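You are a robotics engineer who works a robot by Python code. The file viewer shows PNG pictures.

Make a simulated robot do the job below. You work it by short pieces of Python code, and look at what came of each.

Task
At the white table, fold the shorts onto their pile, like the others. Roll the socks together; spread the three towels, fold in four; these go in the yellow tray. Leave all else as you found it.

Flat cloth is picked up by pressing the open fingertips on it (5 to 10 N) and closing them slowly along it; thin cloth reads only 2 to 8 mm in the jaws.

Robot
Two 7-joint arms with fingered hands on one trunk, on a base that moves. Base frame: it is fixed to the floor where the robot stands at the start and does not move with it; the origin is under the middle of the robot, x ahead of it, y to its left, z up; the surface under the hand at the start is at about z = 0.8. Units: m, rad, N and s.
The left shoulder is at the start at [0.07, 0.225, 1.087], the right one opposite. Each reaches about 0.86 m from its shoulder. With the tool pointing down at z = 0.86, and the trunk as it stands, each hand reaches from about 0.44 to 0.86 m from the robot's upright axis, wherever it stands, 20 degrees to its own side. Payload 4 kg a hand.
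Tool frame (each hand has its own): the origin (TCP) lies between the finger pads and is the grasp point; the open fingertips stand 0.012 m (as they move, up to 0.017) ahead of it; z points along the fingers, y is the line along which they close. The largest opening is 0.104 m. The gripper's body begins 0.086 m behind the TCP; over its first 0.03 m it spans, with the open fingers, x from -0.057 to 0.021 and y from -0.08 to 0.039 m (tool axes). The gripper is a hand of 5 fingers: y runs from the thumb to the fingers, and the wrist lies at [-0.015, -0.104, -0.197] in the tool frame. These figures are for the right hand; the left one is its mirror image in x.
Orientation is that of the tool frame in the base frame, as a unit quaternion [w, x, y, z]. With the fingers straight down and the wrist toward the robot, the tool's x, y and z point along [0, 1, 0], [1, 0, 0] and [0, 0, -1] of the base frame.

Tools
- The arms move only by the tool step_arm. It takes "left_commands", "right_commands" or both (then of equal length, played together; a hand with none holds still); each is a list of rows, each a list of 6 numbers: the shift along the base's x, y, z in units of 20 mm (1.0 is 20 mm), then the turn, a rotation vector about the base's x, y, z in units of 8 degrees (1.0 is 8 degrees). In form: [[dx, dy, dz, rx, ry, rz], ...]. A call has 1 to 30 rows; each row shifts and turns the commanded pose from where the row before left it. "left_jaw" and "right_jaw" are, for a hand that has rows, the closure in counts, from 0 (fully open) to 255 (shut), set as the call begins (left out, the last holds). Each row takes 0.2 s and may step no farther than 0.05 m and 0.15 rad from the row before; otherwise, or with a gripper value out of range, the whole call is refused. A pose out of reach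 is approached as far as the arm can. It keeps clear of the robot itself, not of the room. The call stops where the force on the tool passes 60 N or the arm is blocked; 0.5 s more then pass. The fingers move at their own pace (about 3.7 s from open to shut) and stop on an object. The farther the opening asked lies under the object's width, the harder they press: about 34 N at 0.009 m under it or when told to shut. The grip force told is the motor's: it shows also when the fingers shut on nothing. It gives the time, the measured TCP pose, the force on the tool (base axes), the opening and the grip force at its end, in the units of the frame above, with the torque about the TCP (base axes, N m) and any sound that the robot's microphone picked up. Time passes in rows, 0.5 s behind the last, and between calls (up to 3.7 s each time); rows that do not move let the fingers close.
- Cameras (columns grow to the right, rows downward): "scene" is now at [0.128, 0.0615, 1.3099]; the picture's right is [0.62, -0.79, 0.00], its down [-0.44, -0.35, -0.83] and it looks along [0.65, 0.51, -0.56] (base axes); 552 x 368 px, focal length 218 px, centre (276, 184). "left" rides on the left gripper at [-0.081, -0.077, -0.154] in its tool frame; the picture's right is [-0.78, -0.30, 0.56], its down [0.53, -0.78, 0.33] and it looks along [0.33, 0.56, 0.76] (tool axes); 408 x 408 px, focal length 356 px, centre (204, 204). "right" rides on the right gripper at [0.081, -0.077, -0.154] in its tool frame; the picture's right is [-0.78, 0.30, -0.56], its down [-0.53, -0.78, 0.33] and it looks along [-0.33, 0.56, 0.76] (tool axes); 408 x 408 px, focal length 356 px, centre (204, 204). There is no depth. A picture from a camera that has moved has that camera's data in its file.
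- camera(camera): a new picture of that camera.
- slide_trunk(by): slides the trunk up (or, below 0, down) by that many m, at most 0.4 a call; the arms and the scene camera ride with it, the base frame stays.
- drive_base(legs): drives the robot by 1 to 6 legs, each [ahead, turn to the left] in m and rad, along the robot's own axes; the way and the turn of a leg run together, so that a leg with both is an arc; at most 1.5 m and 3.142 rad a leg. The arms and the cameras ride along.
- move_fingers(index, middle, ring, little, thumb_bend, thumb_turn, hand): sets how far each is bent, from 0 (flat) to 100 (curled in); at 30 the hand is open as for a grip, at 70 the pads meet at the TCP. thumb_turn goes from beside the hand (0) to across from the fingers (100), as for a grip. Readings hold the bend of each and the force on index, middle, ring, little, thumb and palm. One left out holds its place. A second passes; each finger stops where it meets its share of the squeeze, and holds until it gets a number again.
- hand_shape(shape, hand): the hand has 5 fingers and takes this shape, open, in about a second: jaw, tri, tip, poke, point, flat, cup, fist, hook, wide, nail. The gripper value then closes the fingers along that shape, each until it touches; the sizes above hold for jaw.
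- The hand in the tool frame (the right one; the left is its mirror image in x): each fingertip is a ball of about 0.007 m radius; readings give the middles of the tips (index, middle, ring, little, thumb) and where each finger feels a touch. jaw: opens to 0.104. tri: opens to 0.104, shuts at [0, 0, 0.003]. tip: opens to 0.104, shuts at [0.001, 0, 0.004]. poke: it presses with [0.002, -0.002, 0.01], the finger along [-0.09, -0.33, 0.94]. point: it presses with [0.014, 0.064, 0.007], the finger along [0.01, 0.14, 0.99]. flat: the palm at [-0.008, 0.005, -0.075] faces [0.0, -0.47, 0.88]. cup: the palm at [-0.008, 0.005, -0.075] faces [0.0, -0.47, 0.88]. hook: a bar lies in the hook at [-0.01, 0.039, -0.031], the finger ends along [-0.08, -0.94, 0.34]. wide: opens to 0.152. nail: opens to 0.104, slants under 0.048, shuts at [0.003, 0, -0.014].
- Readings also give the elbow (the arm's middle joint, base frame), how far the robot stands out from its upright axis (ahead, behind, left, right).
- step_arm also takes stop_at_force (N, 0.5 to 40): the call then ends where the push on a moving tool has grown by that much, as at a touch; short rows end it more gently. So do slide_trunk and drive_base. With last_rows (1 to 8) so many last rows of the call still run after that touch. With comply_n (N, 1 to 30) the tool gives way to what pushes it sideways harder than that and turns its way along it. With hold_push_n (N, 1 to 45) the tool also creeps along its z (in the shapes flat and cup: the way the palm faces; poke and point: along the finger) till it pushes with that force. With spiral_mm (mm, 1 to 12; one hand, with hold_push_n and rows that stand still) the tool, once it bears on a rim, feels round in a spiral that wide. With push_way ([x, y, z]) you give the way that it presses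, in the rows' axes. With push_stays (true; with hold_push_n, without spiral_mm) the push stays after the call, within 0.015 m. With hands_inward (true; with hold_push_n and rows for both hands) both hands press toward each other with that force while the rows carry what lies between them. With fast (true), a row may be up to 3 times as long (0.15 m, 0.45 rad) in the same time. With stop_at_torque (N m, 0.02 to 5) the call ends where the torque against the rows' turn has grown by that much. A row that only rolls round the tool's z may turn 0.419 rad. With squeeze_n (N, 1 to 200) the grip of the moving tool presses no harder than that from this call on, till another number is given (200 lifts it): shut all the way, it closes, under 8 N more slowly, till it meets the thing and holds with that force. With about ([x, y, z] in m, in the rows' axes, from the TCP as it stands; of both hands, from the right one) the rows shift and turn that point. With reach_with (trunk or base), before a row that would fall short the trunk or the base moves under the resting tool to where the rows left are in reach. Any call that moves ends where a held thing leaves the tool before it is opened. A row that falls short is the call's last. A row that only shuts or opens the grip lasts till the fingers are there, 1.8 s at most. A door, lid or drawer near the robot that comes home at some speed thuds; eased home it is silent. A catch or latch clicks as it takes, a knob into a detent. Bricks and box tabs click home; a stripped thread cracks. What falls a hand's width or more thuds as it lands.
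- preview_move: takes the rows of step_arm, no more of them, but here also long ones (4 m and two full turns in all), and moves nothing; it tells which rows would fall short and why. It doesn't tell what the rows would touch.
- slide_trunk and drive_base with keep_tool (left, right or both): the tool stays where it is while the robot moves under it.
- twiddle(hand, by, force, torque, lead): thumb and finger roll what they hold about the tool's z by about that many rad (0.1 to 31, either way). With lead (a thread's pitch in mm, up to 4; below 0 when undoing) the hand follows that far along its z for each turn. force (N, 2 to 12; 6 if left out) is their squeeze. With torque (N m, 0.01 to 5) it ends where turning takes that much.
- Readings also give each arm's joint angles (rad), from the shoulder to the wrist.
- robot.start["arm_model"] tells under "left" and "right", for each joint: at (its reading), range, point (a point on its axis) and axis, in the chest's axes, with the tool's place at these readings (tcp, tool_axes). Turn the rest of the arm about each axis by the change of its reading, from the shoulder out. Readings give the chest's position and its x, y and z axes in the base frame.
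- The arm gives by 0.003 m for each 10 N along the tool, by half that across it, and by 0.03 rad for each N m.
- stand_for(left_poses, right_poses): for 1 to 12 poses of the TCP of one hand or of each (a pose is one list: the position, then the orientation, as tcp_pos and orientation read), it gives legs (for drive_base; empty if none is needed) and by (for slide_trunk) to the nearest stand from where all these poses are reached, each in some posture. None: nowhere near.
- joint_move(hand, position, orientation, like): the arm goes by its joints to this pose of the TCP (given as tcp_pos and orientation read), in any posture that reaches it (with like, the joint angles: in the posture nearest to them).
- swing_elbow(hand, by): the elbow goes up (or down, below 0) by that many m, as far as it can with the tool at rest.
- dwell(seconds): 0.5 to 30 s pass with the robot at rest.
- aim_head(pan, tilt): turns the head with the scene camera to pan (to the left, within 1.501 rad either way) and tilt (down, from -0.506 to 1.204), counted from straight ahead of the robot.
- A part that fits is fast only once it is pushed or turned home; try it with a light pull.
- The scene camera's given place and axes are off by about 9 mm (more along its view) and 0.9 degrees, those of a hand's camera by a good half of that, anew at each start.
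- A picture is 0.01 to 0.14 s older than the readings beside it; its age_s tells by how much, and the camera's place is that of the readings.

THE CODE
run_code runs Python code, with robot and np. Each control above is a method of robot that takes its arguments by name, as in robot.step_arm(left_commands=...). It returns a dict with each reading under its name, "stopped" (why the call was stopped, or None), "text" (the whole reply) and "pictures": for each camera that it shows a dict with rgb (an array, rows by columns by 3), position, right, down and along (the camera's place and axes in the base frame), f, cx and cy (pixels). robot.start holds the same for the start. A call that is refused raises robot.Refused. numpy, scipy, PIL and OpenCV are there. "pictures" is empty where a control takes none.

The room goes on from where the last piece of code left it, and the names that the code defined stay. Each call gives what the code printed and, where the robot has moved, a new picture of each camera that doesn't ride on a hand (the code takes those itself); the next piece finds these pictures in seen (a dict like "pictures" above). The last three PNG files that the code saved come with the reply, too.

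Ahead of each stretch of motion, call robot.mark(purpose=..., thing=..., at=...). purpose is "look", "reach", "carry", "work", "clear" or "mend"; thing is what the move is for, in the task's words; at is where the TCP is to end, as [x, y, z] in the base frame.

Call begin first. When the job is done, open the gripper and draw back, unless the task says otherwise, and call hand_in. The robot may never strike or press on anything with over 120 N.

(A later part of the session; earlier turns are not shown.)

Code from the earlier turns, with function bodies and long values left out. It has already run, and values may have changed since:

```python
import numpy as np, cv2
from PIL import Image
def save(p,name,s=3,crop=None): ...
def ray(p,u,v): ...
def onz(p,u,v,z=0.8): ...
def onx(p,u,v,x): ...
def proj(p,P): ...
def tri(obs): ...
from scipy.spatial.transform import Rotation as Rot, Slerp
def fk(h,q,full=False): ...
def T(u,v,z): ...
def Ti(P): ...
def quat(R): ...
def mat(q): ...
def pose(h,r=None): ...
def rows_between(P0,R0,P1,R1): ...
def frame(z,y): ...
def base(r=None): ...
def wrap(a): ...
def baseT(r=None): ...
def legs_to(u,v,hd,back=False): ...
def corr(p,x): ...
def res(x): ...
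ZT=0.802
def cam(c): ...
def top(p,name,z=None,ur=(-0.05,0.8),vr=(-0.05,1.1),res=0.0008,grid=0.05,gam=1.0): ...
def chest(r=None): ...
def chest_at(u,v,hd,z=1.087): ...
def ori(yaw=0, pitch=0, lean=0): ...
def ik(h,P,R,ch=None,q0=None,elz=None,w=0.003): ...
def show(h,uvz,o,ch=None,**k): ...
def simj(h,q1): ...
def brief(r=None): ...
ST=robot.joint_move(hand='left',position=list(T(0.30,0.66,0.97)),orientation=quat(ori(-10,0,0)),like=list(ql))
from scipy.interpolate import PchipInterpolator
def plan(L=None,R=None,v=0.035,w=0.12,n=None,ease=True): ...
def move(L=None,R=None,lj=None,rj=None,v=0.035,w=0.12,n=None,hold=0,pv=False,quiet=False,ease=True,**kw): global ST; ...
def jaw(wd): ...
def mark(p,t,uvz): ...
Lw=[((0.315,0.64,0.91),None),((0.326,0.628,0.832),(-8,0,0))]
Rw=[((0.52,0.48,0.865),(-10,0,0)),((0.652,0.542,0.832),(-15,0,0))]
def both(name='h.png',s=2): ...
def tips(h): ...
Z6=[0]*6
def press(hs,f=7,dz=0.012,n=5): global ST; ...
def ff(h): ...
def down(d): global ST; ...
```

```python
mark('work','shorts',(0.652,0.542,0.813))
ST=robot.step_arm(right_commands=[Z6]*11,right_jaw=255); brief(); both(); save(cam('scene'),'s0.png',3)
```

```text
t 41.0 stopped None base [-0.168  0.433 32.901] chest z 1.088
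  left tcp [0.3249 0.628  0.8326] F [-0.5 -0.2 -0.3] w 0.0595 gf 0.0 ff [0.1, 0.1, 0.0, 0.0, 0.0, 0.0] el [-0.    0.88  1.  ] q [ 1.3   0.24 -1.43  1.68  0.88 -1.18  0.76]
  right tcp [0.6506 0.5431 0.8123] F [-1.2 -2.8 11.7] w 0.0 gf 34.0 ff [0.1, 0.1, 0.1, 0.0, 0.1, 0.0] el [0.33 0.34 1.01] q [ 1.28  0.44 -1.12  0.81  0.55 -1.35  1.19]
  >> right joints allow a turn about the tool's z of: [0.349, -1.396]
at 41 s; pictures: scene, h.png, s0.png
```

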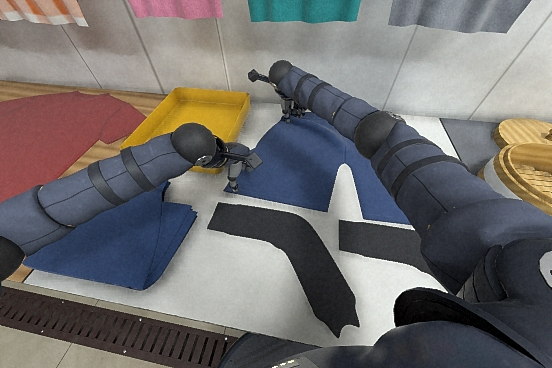

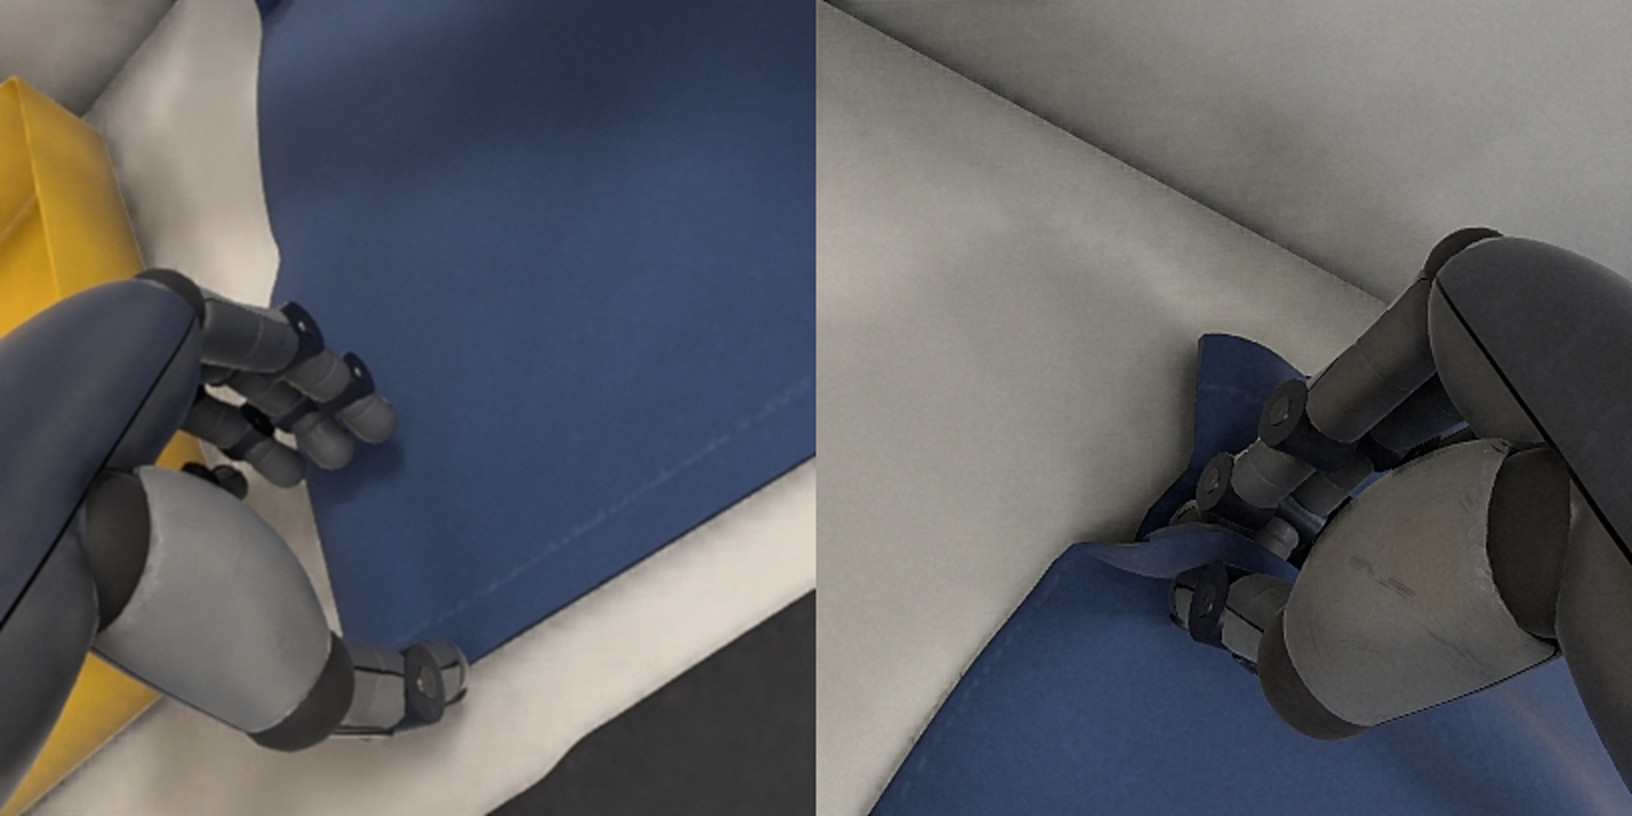

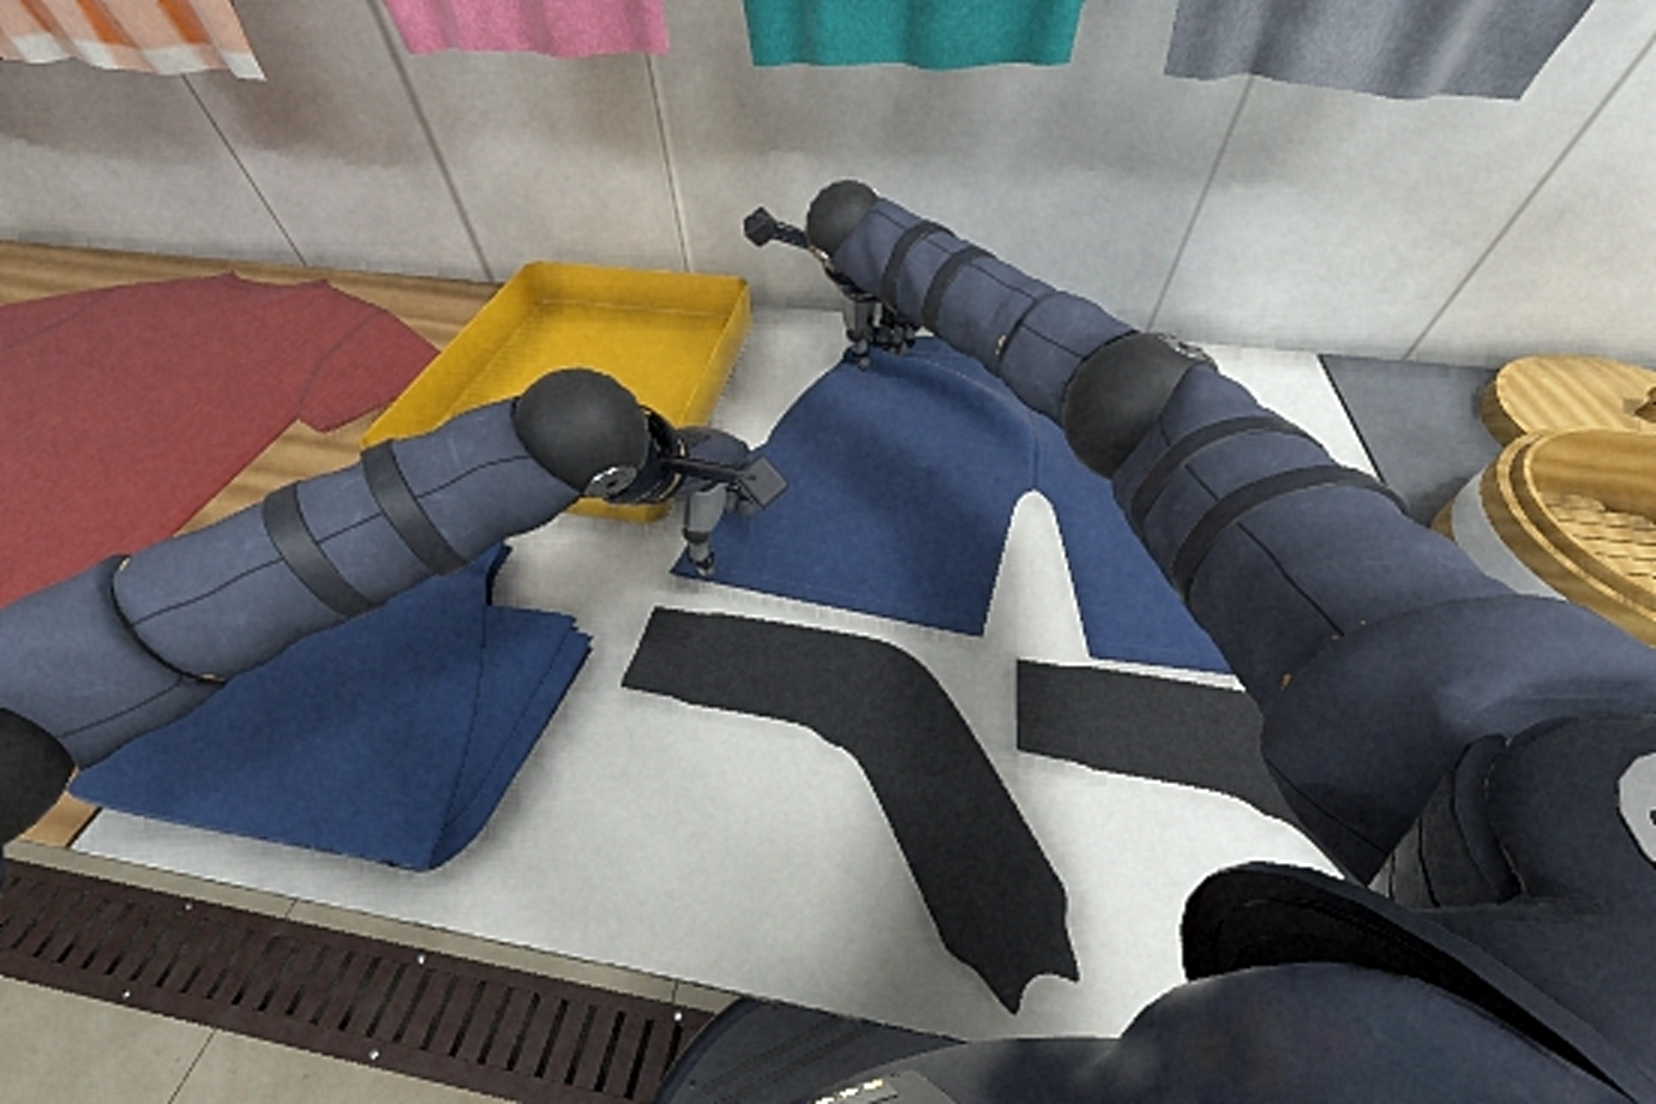

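```python
Lc=cam('left'); Sc=cam('scene')
def at(p,a,b,s,z=None): return Ti(onz(p,a/s,b/s,ZT+0.002 if z is None else z)).round(3)
print(at(Sc,671,571,3),at(Sc,982,634,3),at(Lc,340,640,2),at(Lc,308,490,2),at(Lc,470,662,2),at(Lc,815,456,2))
```

```text
[0.298 0.677 0.804] [0.278 0.396 0.804] [0.319 0.672 0.804] [0.372 0.662 0.804] [0.289 0.635 0.804] [0.281 0.534 0.804]
at 41 s; pictures: none, as the robot has not moved
```

```python
mark('reach','shorts',(0.348,0.636,0.813))
move(L=[((0.347,0.636,0.822),(-12,0,0)),((0.348,0.636,0.8085),None)],v=0.008,w=0.03,lj=jaw(0.055))
print(tips('left').round(3)); both()
```

```text
t 42.7 stopped None base [-0.168  0.433 32.901] chest z 1.0881
  left tcp [0.3483 0.6359 0.8132] F [-1.9  0.2  7.5] w 0.0549 gf 0.1 ff [0.1, 0.0, 0.0, 0.0, 0.1, 0.0] el [-0.    0.87  0.99] q [ 1.27  0.22 -1.43  1.55  0.93 -1.07  0.6 ]
  right tcp [0.6504 0.5429 0.8123] F [-0.2 -3.  11.2] w 0.0 gf 33.7 ff [0.1, 0.0, 0.0, 0.1, 0.1, 0.0] el [0.33 0.34 1.01] q [ 1.28  0.44 -1.12  0.81  0.55 -1.35  1.19]
  >> left joints allow a turn about the tool's z of: [1.571, -1.92]
[[0.381 0.624 0.81 ]
 [0.384 0.64  0.809]
 [0.389 0.655 0.813]
 [0.393 0.671 0.827]
 [0.313 0.643 0.81 ]]
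at 43 s; pictures: scene, h.png
```

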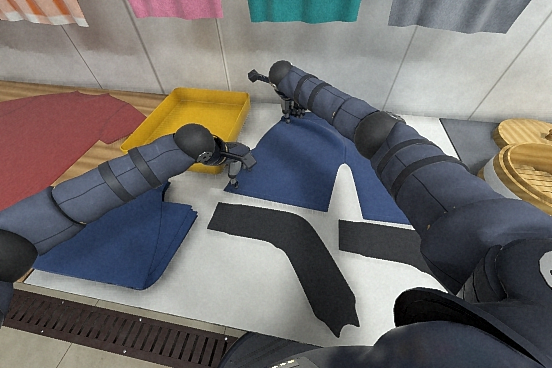

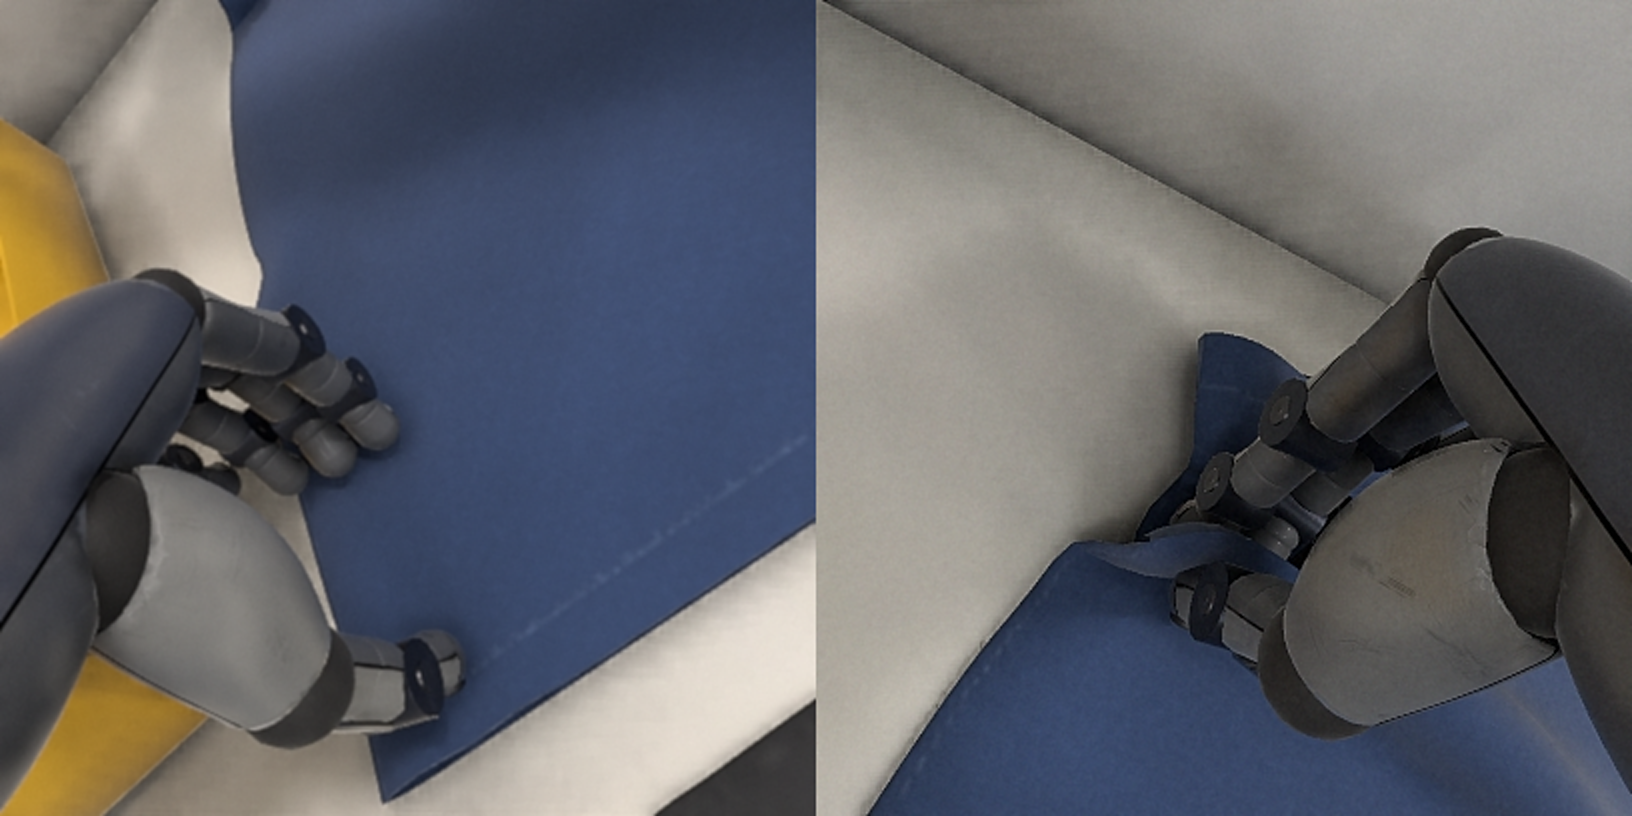

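```python
def pinch(comp,n=10,extra=2):
    # comp: hand -> shift along its tool y while closing (m)
    global ST
    a={}
    for h,d in comp.items():
        y=pose(h)[1][:,1].copy(); y[2]=0; y/=np.linalg.norm(y)
        a[h+'_commands']=[list(y*d/0.02/n)+[0,0,0]]*n+[Z6]*extra; a[h+'_jaw']=255
    ST=robot.step_arm(**a); brief()
mark('work','shorts',(0.374,0.63,0.813))
pinch({'left':0.026},n=9); both(); save(cam('scene'),'s0.png',3)
```

```text
t 45.4 stopped None base [-0.168  0.433 32.901] chest z 1.088
  left tcp [0.3741 0.6297 0.8137] F [-1.2 -1.7  8.2] w 0.0 gf 34.1 ff [0.0, 0.1, 0.0, 0.0, 0.1, 0.1] el [0.02 0.86 1.  ] q [ 1.28  0.14 -1.42  1.43  0.96 -1.05  0.54]
  right tcp [0.6503 0.5429 0.8124] F [-0.3 -2.8 10.8] w 0.0 gf 34.4 ff [0.0, 0.1, 0.0, 0.0, 0.0, 0.0] el [0.33 0.34 1.01] q [ 1.28  0.44 -1.12  0.81  0.55 -1.35  1.19]
  >> left joints allow a turn about the tool's z of: [1.396, -1.571]
at 46 s; pictures: scene, h.png, s0.png
```

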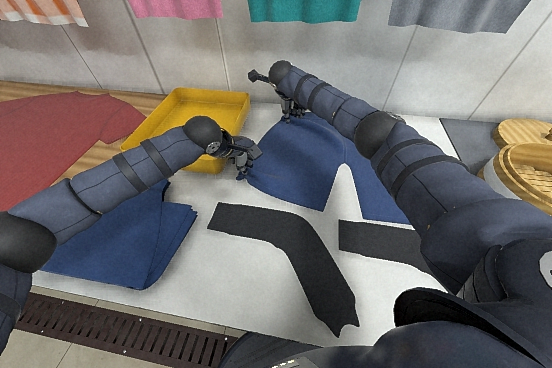

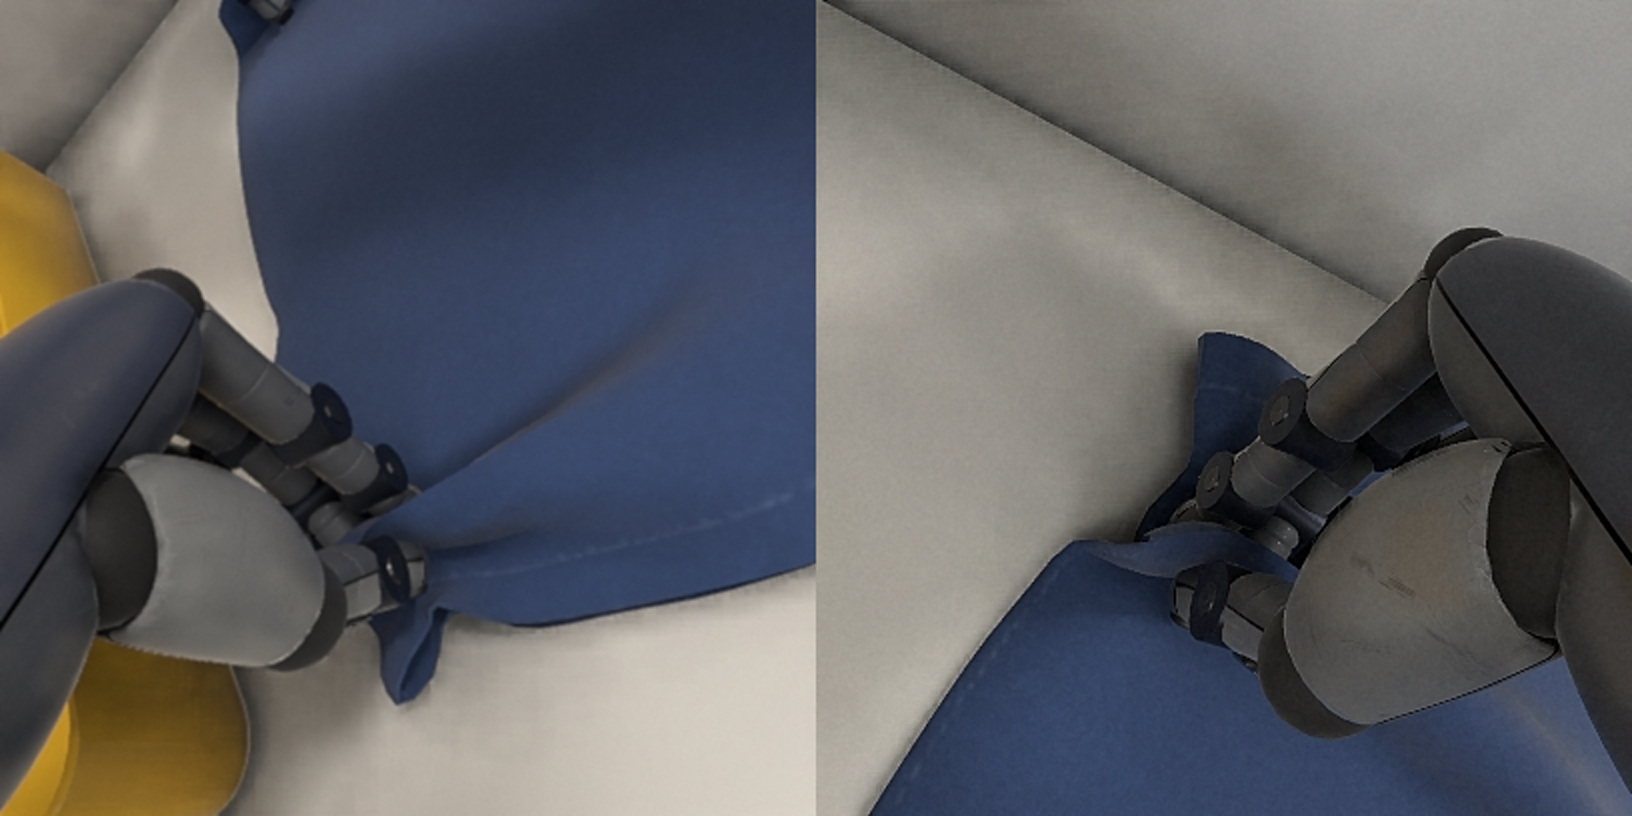

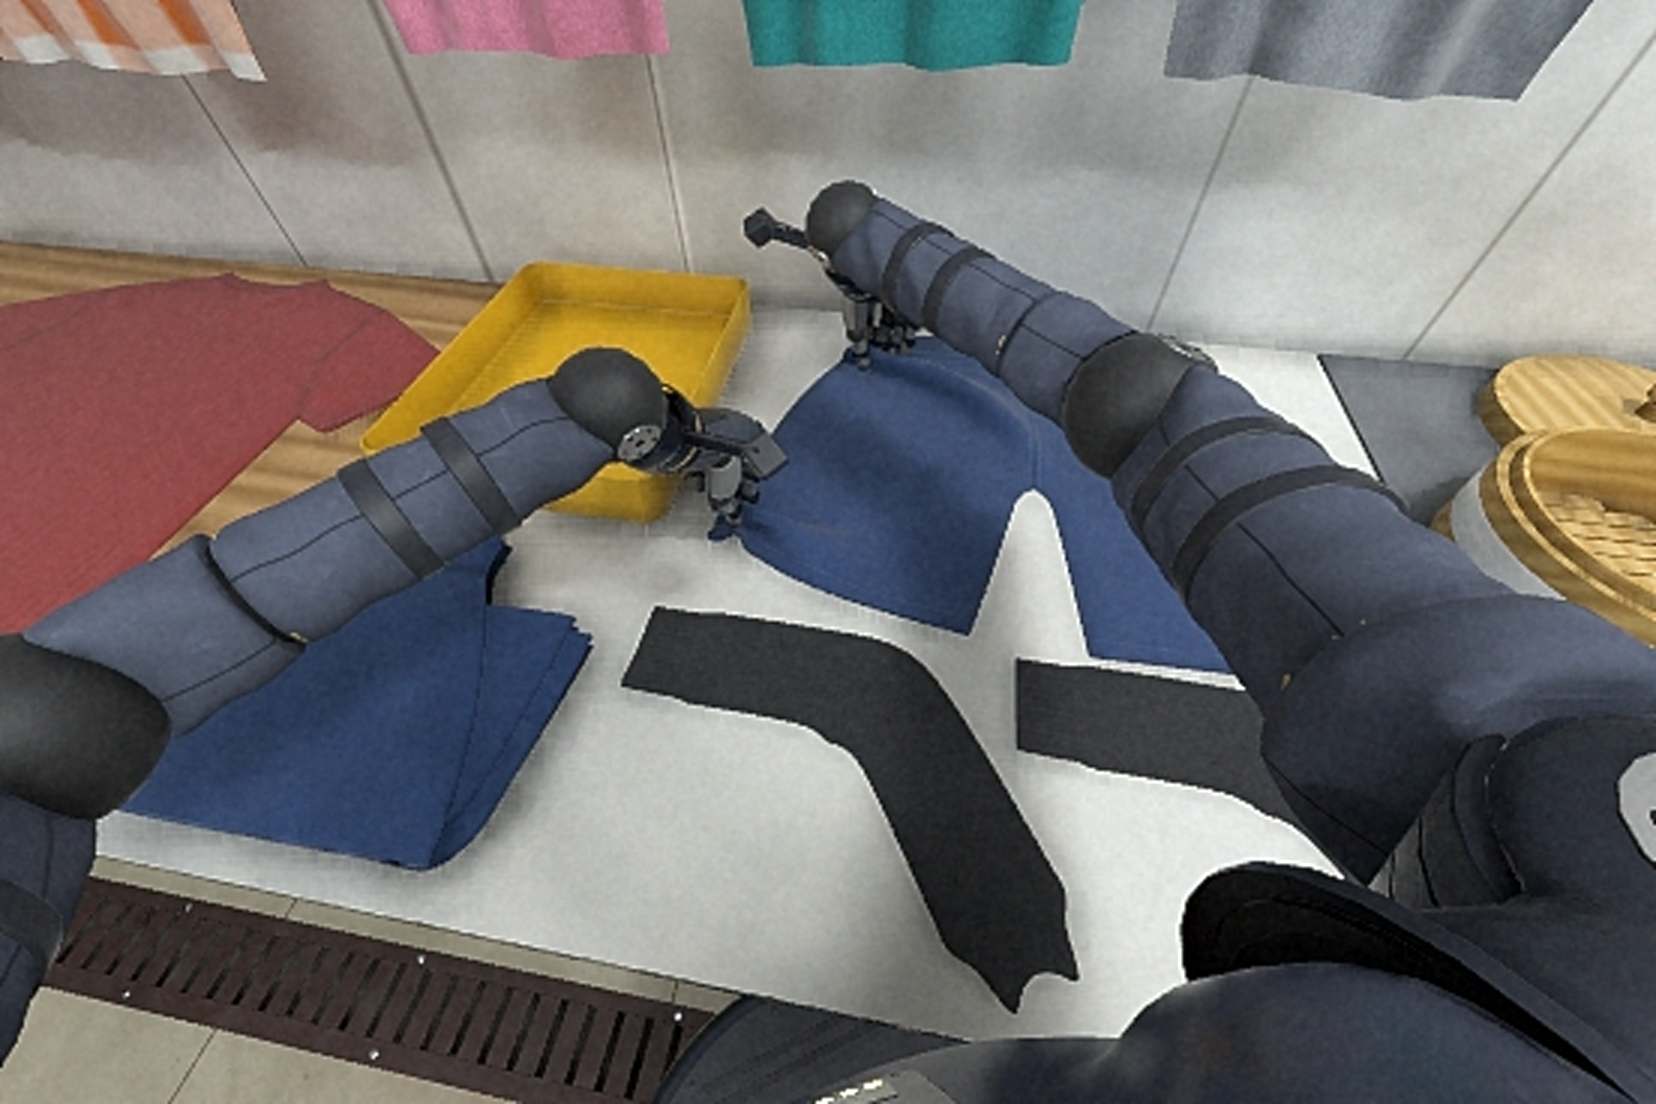

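```python
Lw=[((0.38,0.612,0.86),(-12,0,0)),((0.40,0.54,0.96),(-10,5,0))]
Rw=[((0.652,0.532,0.85),(-10,8,0)),((0.662,0.49,0.915),(5,25,-10))]
move(Lw,Rw,pv=True)
mark('work','shorts',(0.40,0.54,0.96))
move(Lw,Rw,v=0.018,w=0.08); both(); save(cam('scene'),'s0.png',3)
```

```text
6 every row is in reach
left fingertips at the last pose, as now bent (base frame): [[0.795, 0.7, 0.95], [0.802, 0.719, 0.951], [0.801, 0.734, 0.954], [0.807, 0.747, 0.966], [0.784, 0.711, 0.95]]
right fingertips at the last pose, as now bent (base frame): [[1.043, 0.624, 0.907], [1.043, 0.607, 0.904], [1.043, 0.591, 0.903], [1.038, 0.573, 0.913], [1.03, 0.619, 0.9]]
t 48.3 stopped None base [-0.168  0.433 32.901] chest z 1.0878
  left tcp [0.4004 0.5408 0.9547] F [-1.1 -0.8  0. ] w 0.0 gf 34.6 ff [0.0, 0.0, 0.1, 0.0, 0.1, 0.1] el [0.06 0.81 1.11] q [ 1.62 -0.05 -1.46  1.38  1.13 -1.12  0.77]
  right tcp [0.6633 0.4892 0.9092] F [-1.2  1.5  0.7] w 0.0 gf 34.0 ff [0.1, 0.1, 0.0, 0.0, 0.0, 0.0] el [0.32 0.19 1.01] q [ 1.16  0.91 -1.09  1.48  0.38 -1.06  1.29]
  >> left joints allow a turn about the tool's z of: [1.396, -1.047]
  >> right joints allow a turn about the tool's z of: [1.92, -0.698]
at 49 s; pictures: scene, h.png, s0.png
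```

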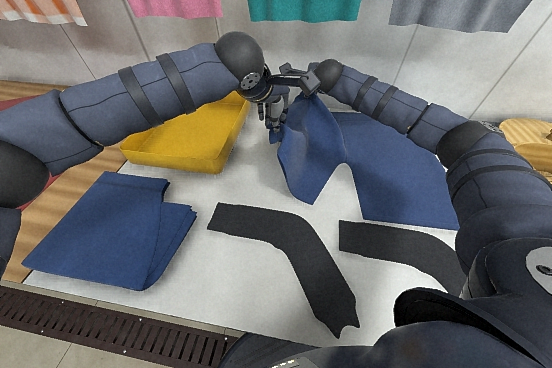

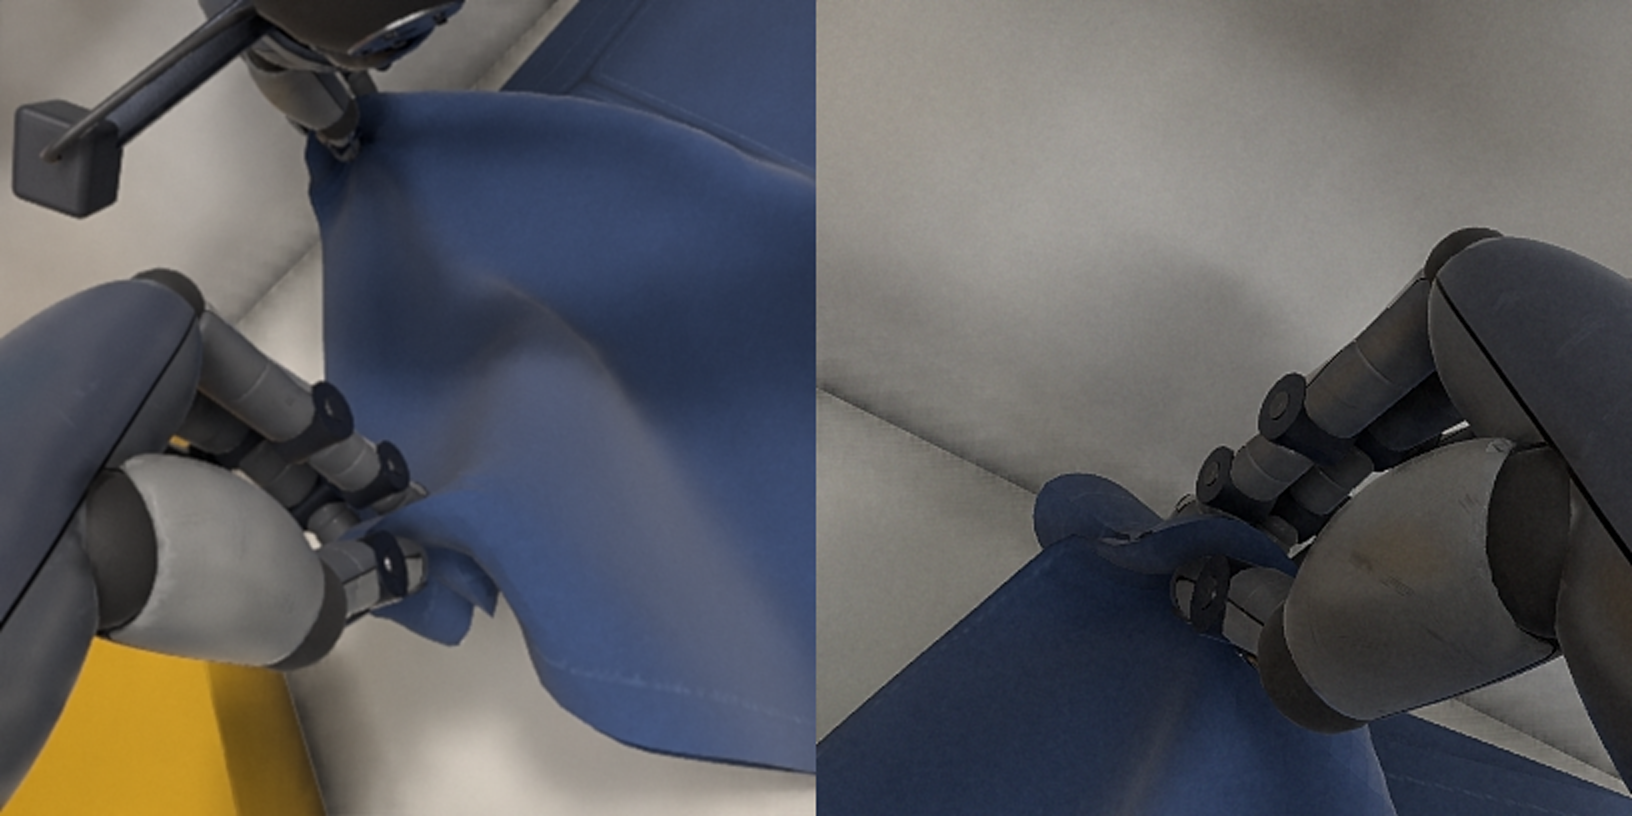

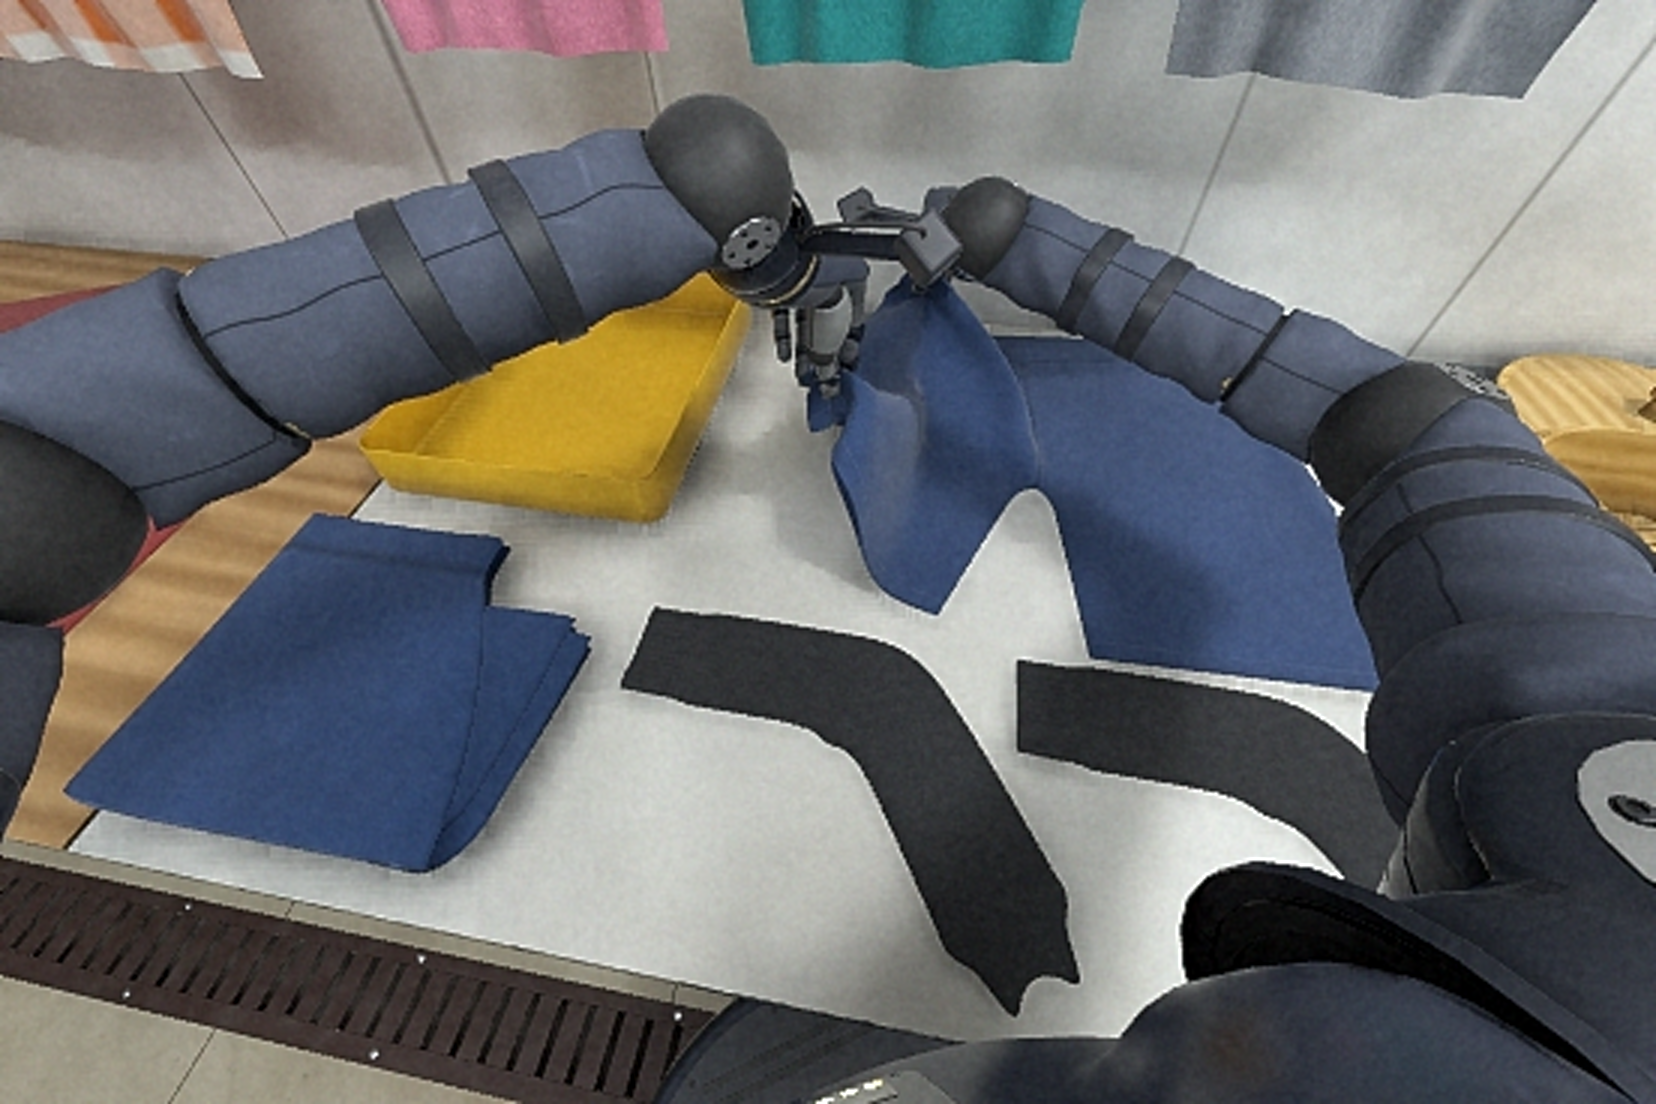

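```python
mark('work','shorts',(0.632,0.203,0.91))
ST=robot.drive_base(legs=[[0,float(np.radians(-20))]]); brief(); both(); save(cam('scene'),'s0.png',3)
```

```text
t 50.8 stopped None base [-0.169  0.433 12.904] chest z 1.088
  left tcp [0.4013 0.3371 0.9546] F [-0.6  0.1 -0.2] w 0.0 gf 34.0 ff [0.1, 0.0, 0.0, 0.1, 0.1, 0.1] el [0.18 0.7  1.1 ] q [ 1.62 -0.08 -1.46  1.33  1.13 -1.11  0.75]
  right tcp [0.6296 0.1979 0.9096] F [-2.4  0.5  1.8] w 0.0 gf 34.8 ff [0.0, 0.1, 0.0, 0.1, 0.1, 0.1] el [0.2  0.03 1.01] q [ 1.16  0.9  -1.09  1.44  0.39 -1.03  1.28]
at 51 s; pictures: scene, h.png, s0.png
```

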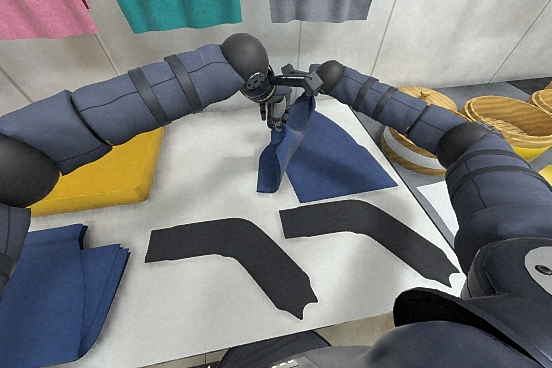

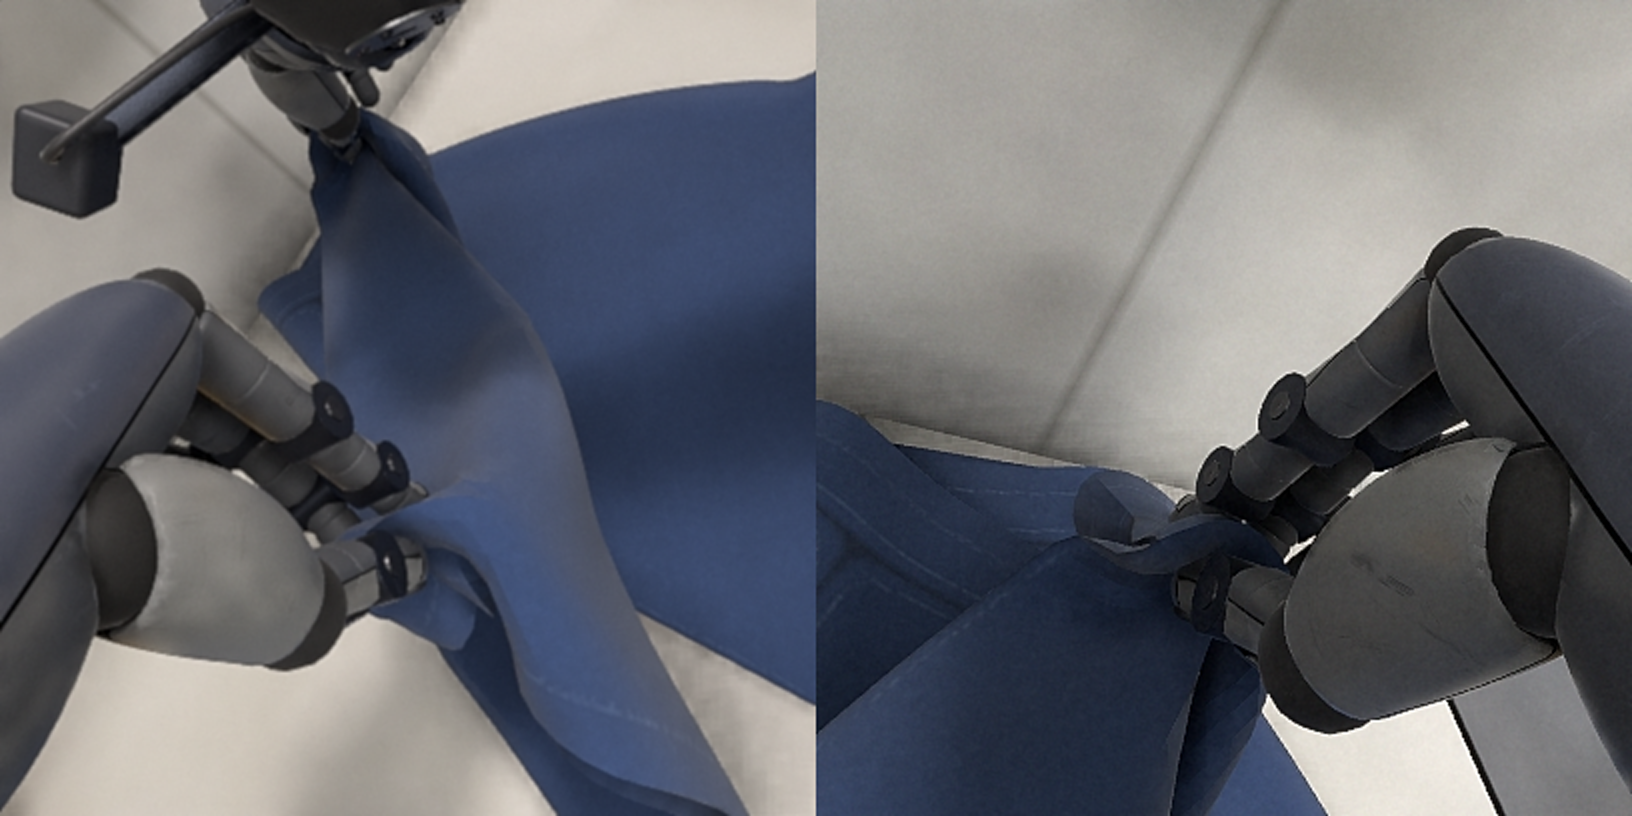

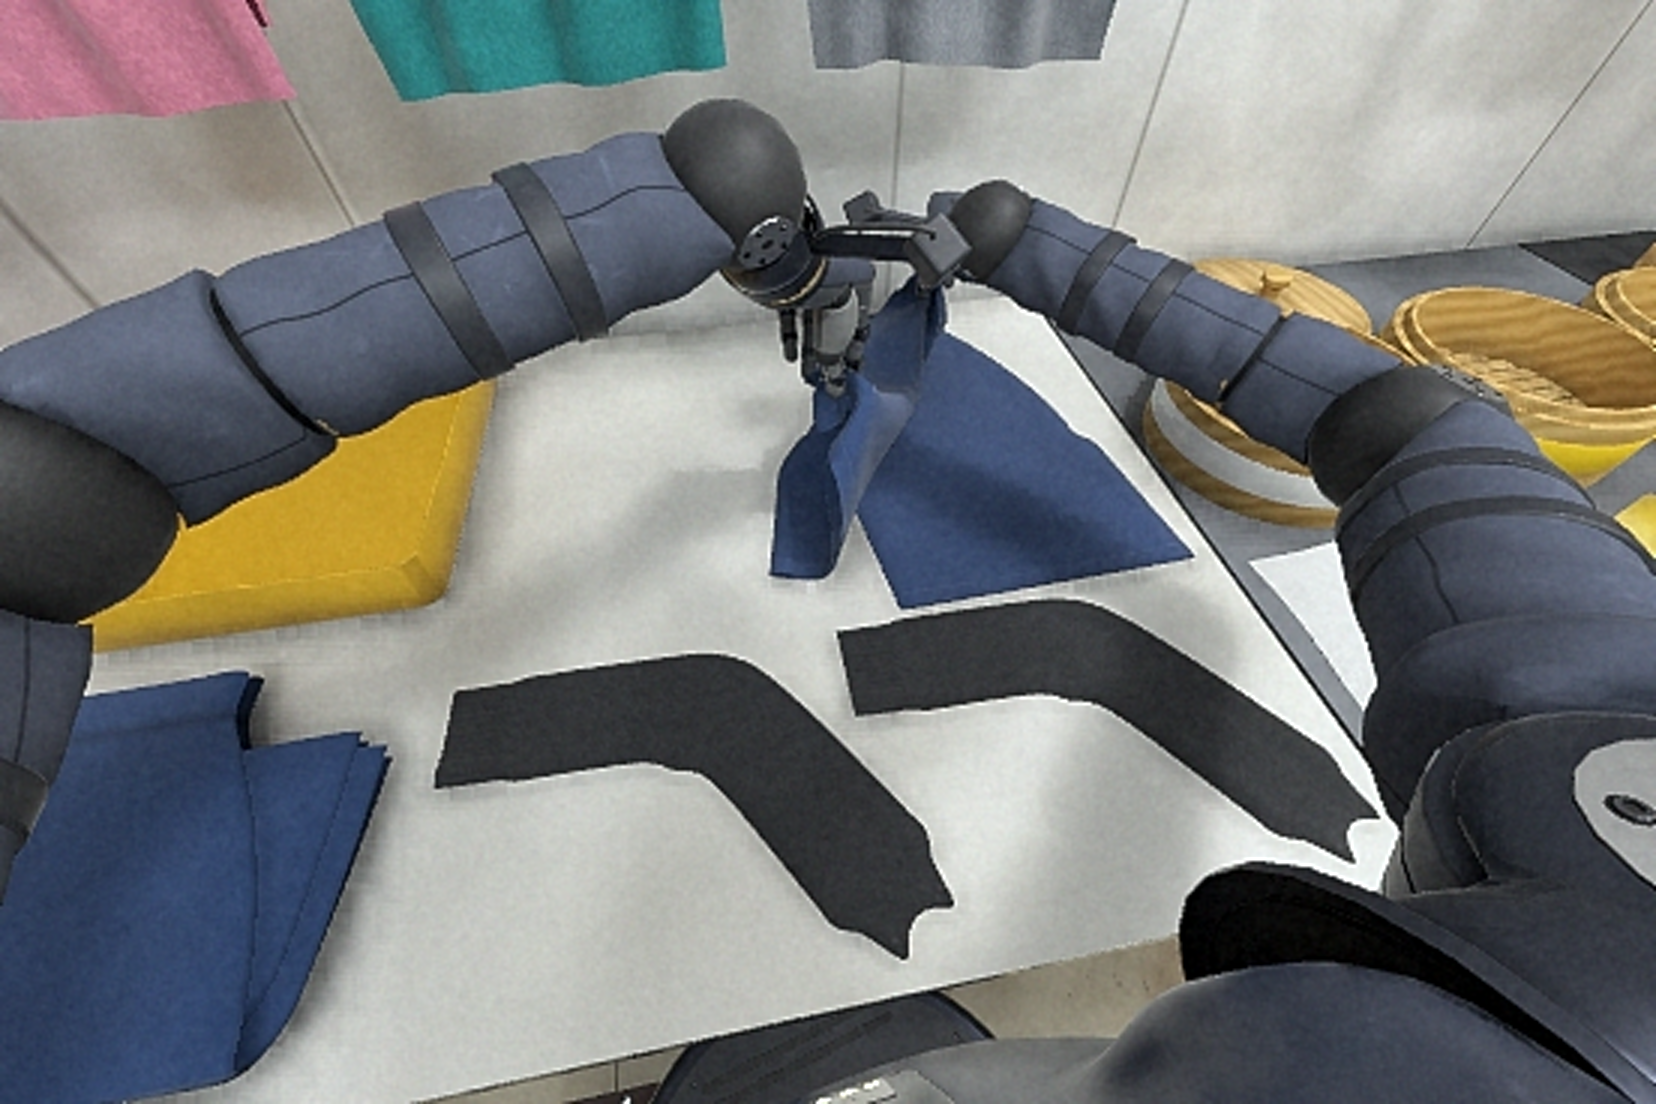

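```python
Lw=[((0.385,0.235,0.92),(-32,5,0))]
Rw=[((0.648,0.15,0.85),(3,20,-27))]
move(Lw,Rw,pv=True)
mark('work','shorts',(0.648,0.15,0.85))
move(Lw,Rw,v=0.015,w=0.06); both(); save(cam('scene'),'s0.png',3)
```

```text
5 every row is in reach
left fingertips at the last pose, as now bent (base frame): [[0.732, 0.398, 0.915], [0.745, 0.414, 0.916], [0.751, 0.428, 0.919], [0.761, 0.439, 0.931], [0.727, 0.413, 0.916]]
right fingertips at the last pose, as now bent (base frame): [[0.981, 0.291, 0.849], [0.979, 0.276, 0.84], [0.979, 0.26, 0.836], [0.974, 0.24, 0.84], [0.967, 0.287, 0.842]]
t 54.2 stopped None base [-0.169  0.433 12.904] chest z 1.089
  left tcp [0.3858 0.2342 0.919 ] F [-0.6 -0.4  0.7] w 0.0 gf 34.3 ff [0.0, 0.1, 0.1, 0.0, 0.0, 0.0] el [0.17 0.6  1.1 ] q [ 1.6  -0.36 -1.55  1.09  1.09 -1.03  0.81]
  right tcp [0.6494 0.1495 0.8489] F [-2.   1.8  3.3] w 0.0 gf 34.4 ff [0.0, 0.1, 0.0, 0.1, 0.0, 0.1] el [0.19 0.02 1.  ] q [ 1.08  0.96 -1.07  1.01  1.52 -0.45  0.28]
  >> left joints allow a turn about the tool's z of: [0.698, 0.0]
  >> right joints allow a turn about the tool's z of: [0.0, 0.0]
at 54 s; pictures: scene, h.png, s0.png
```

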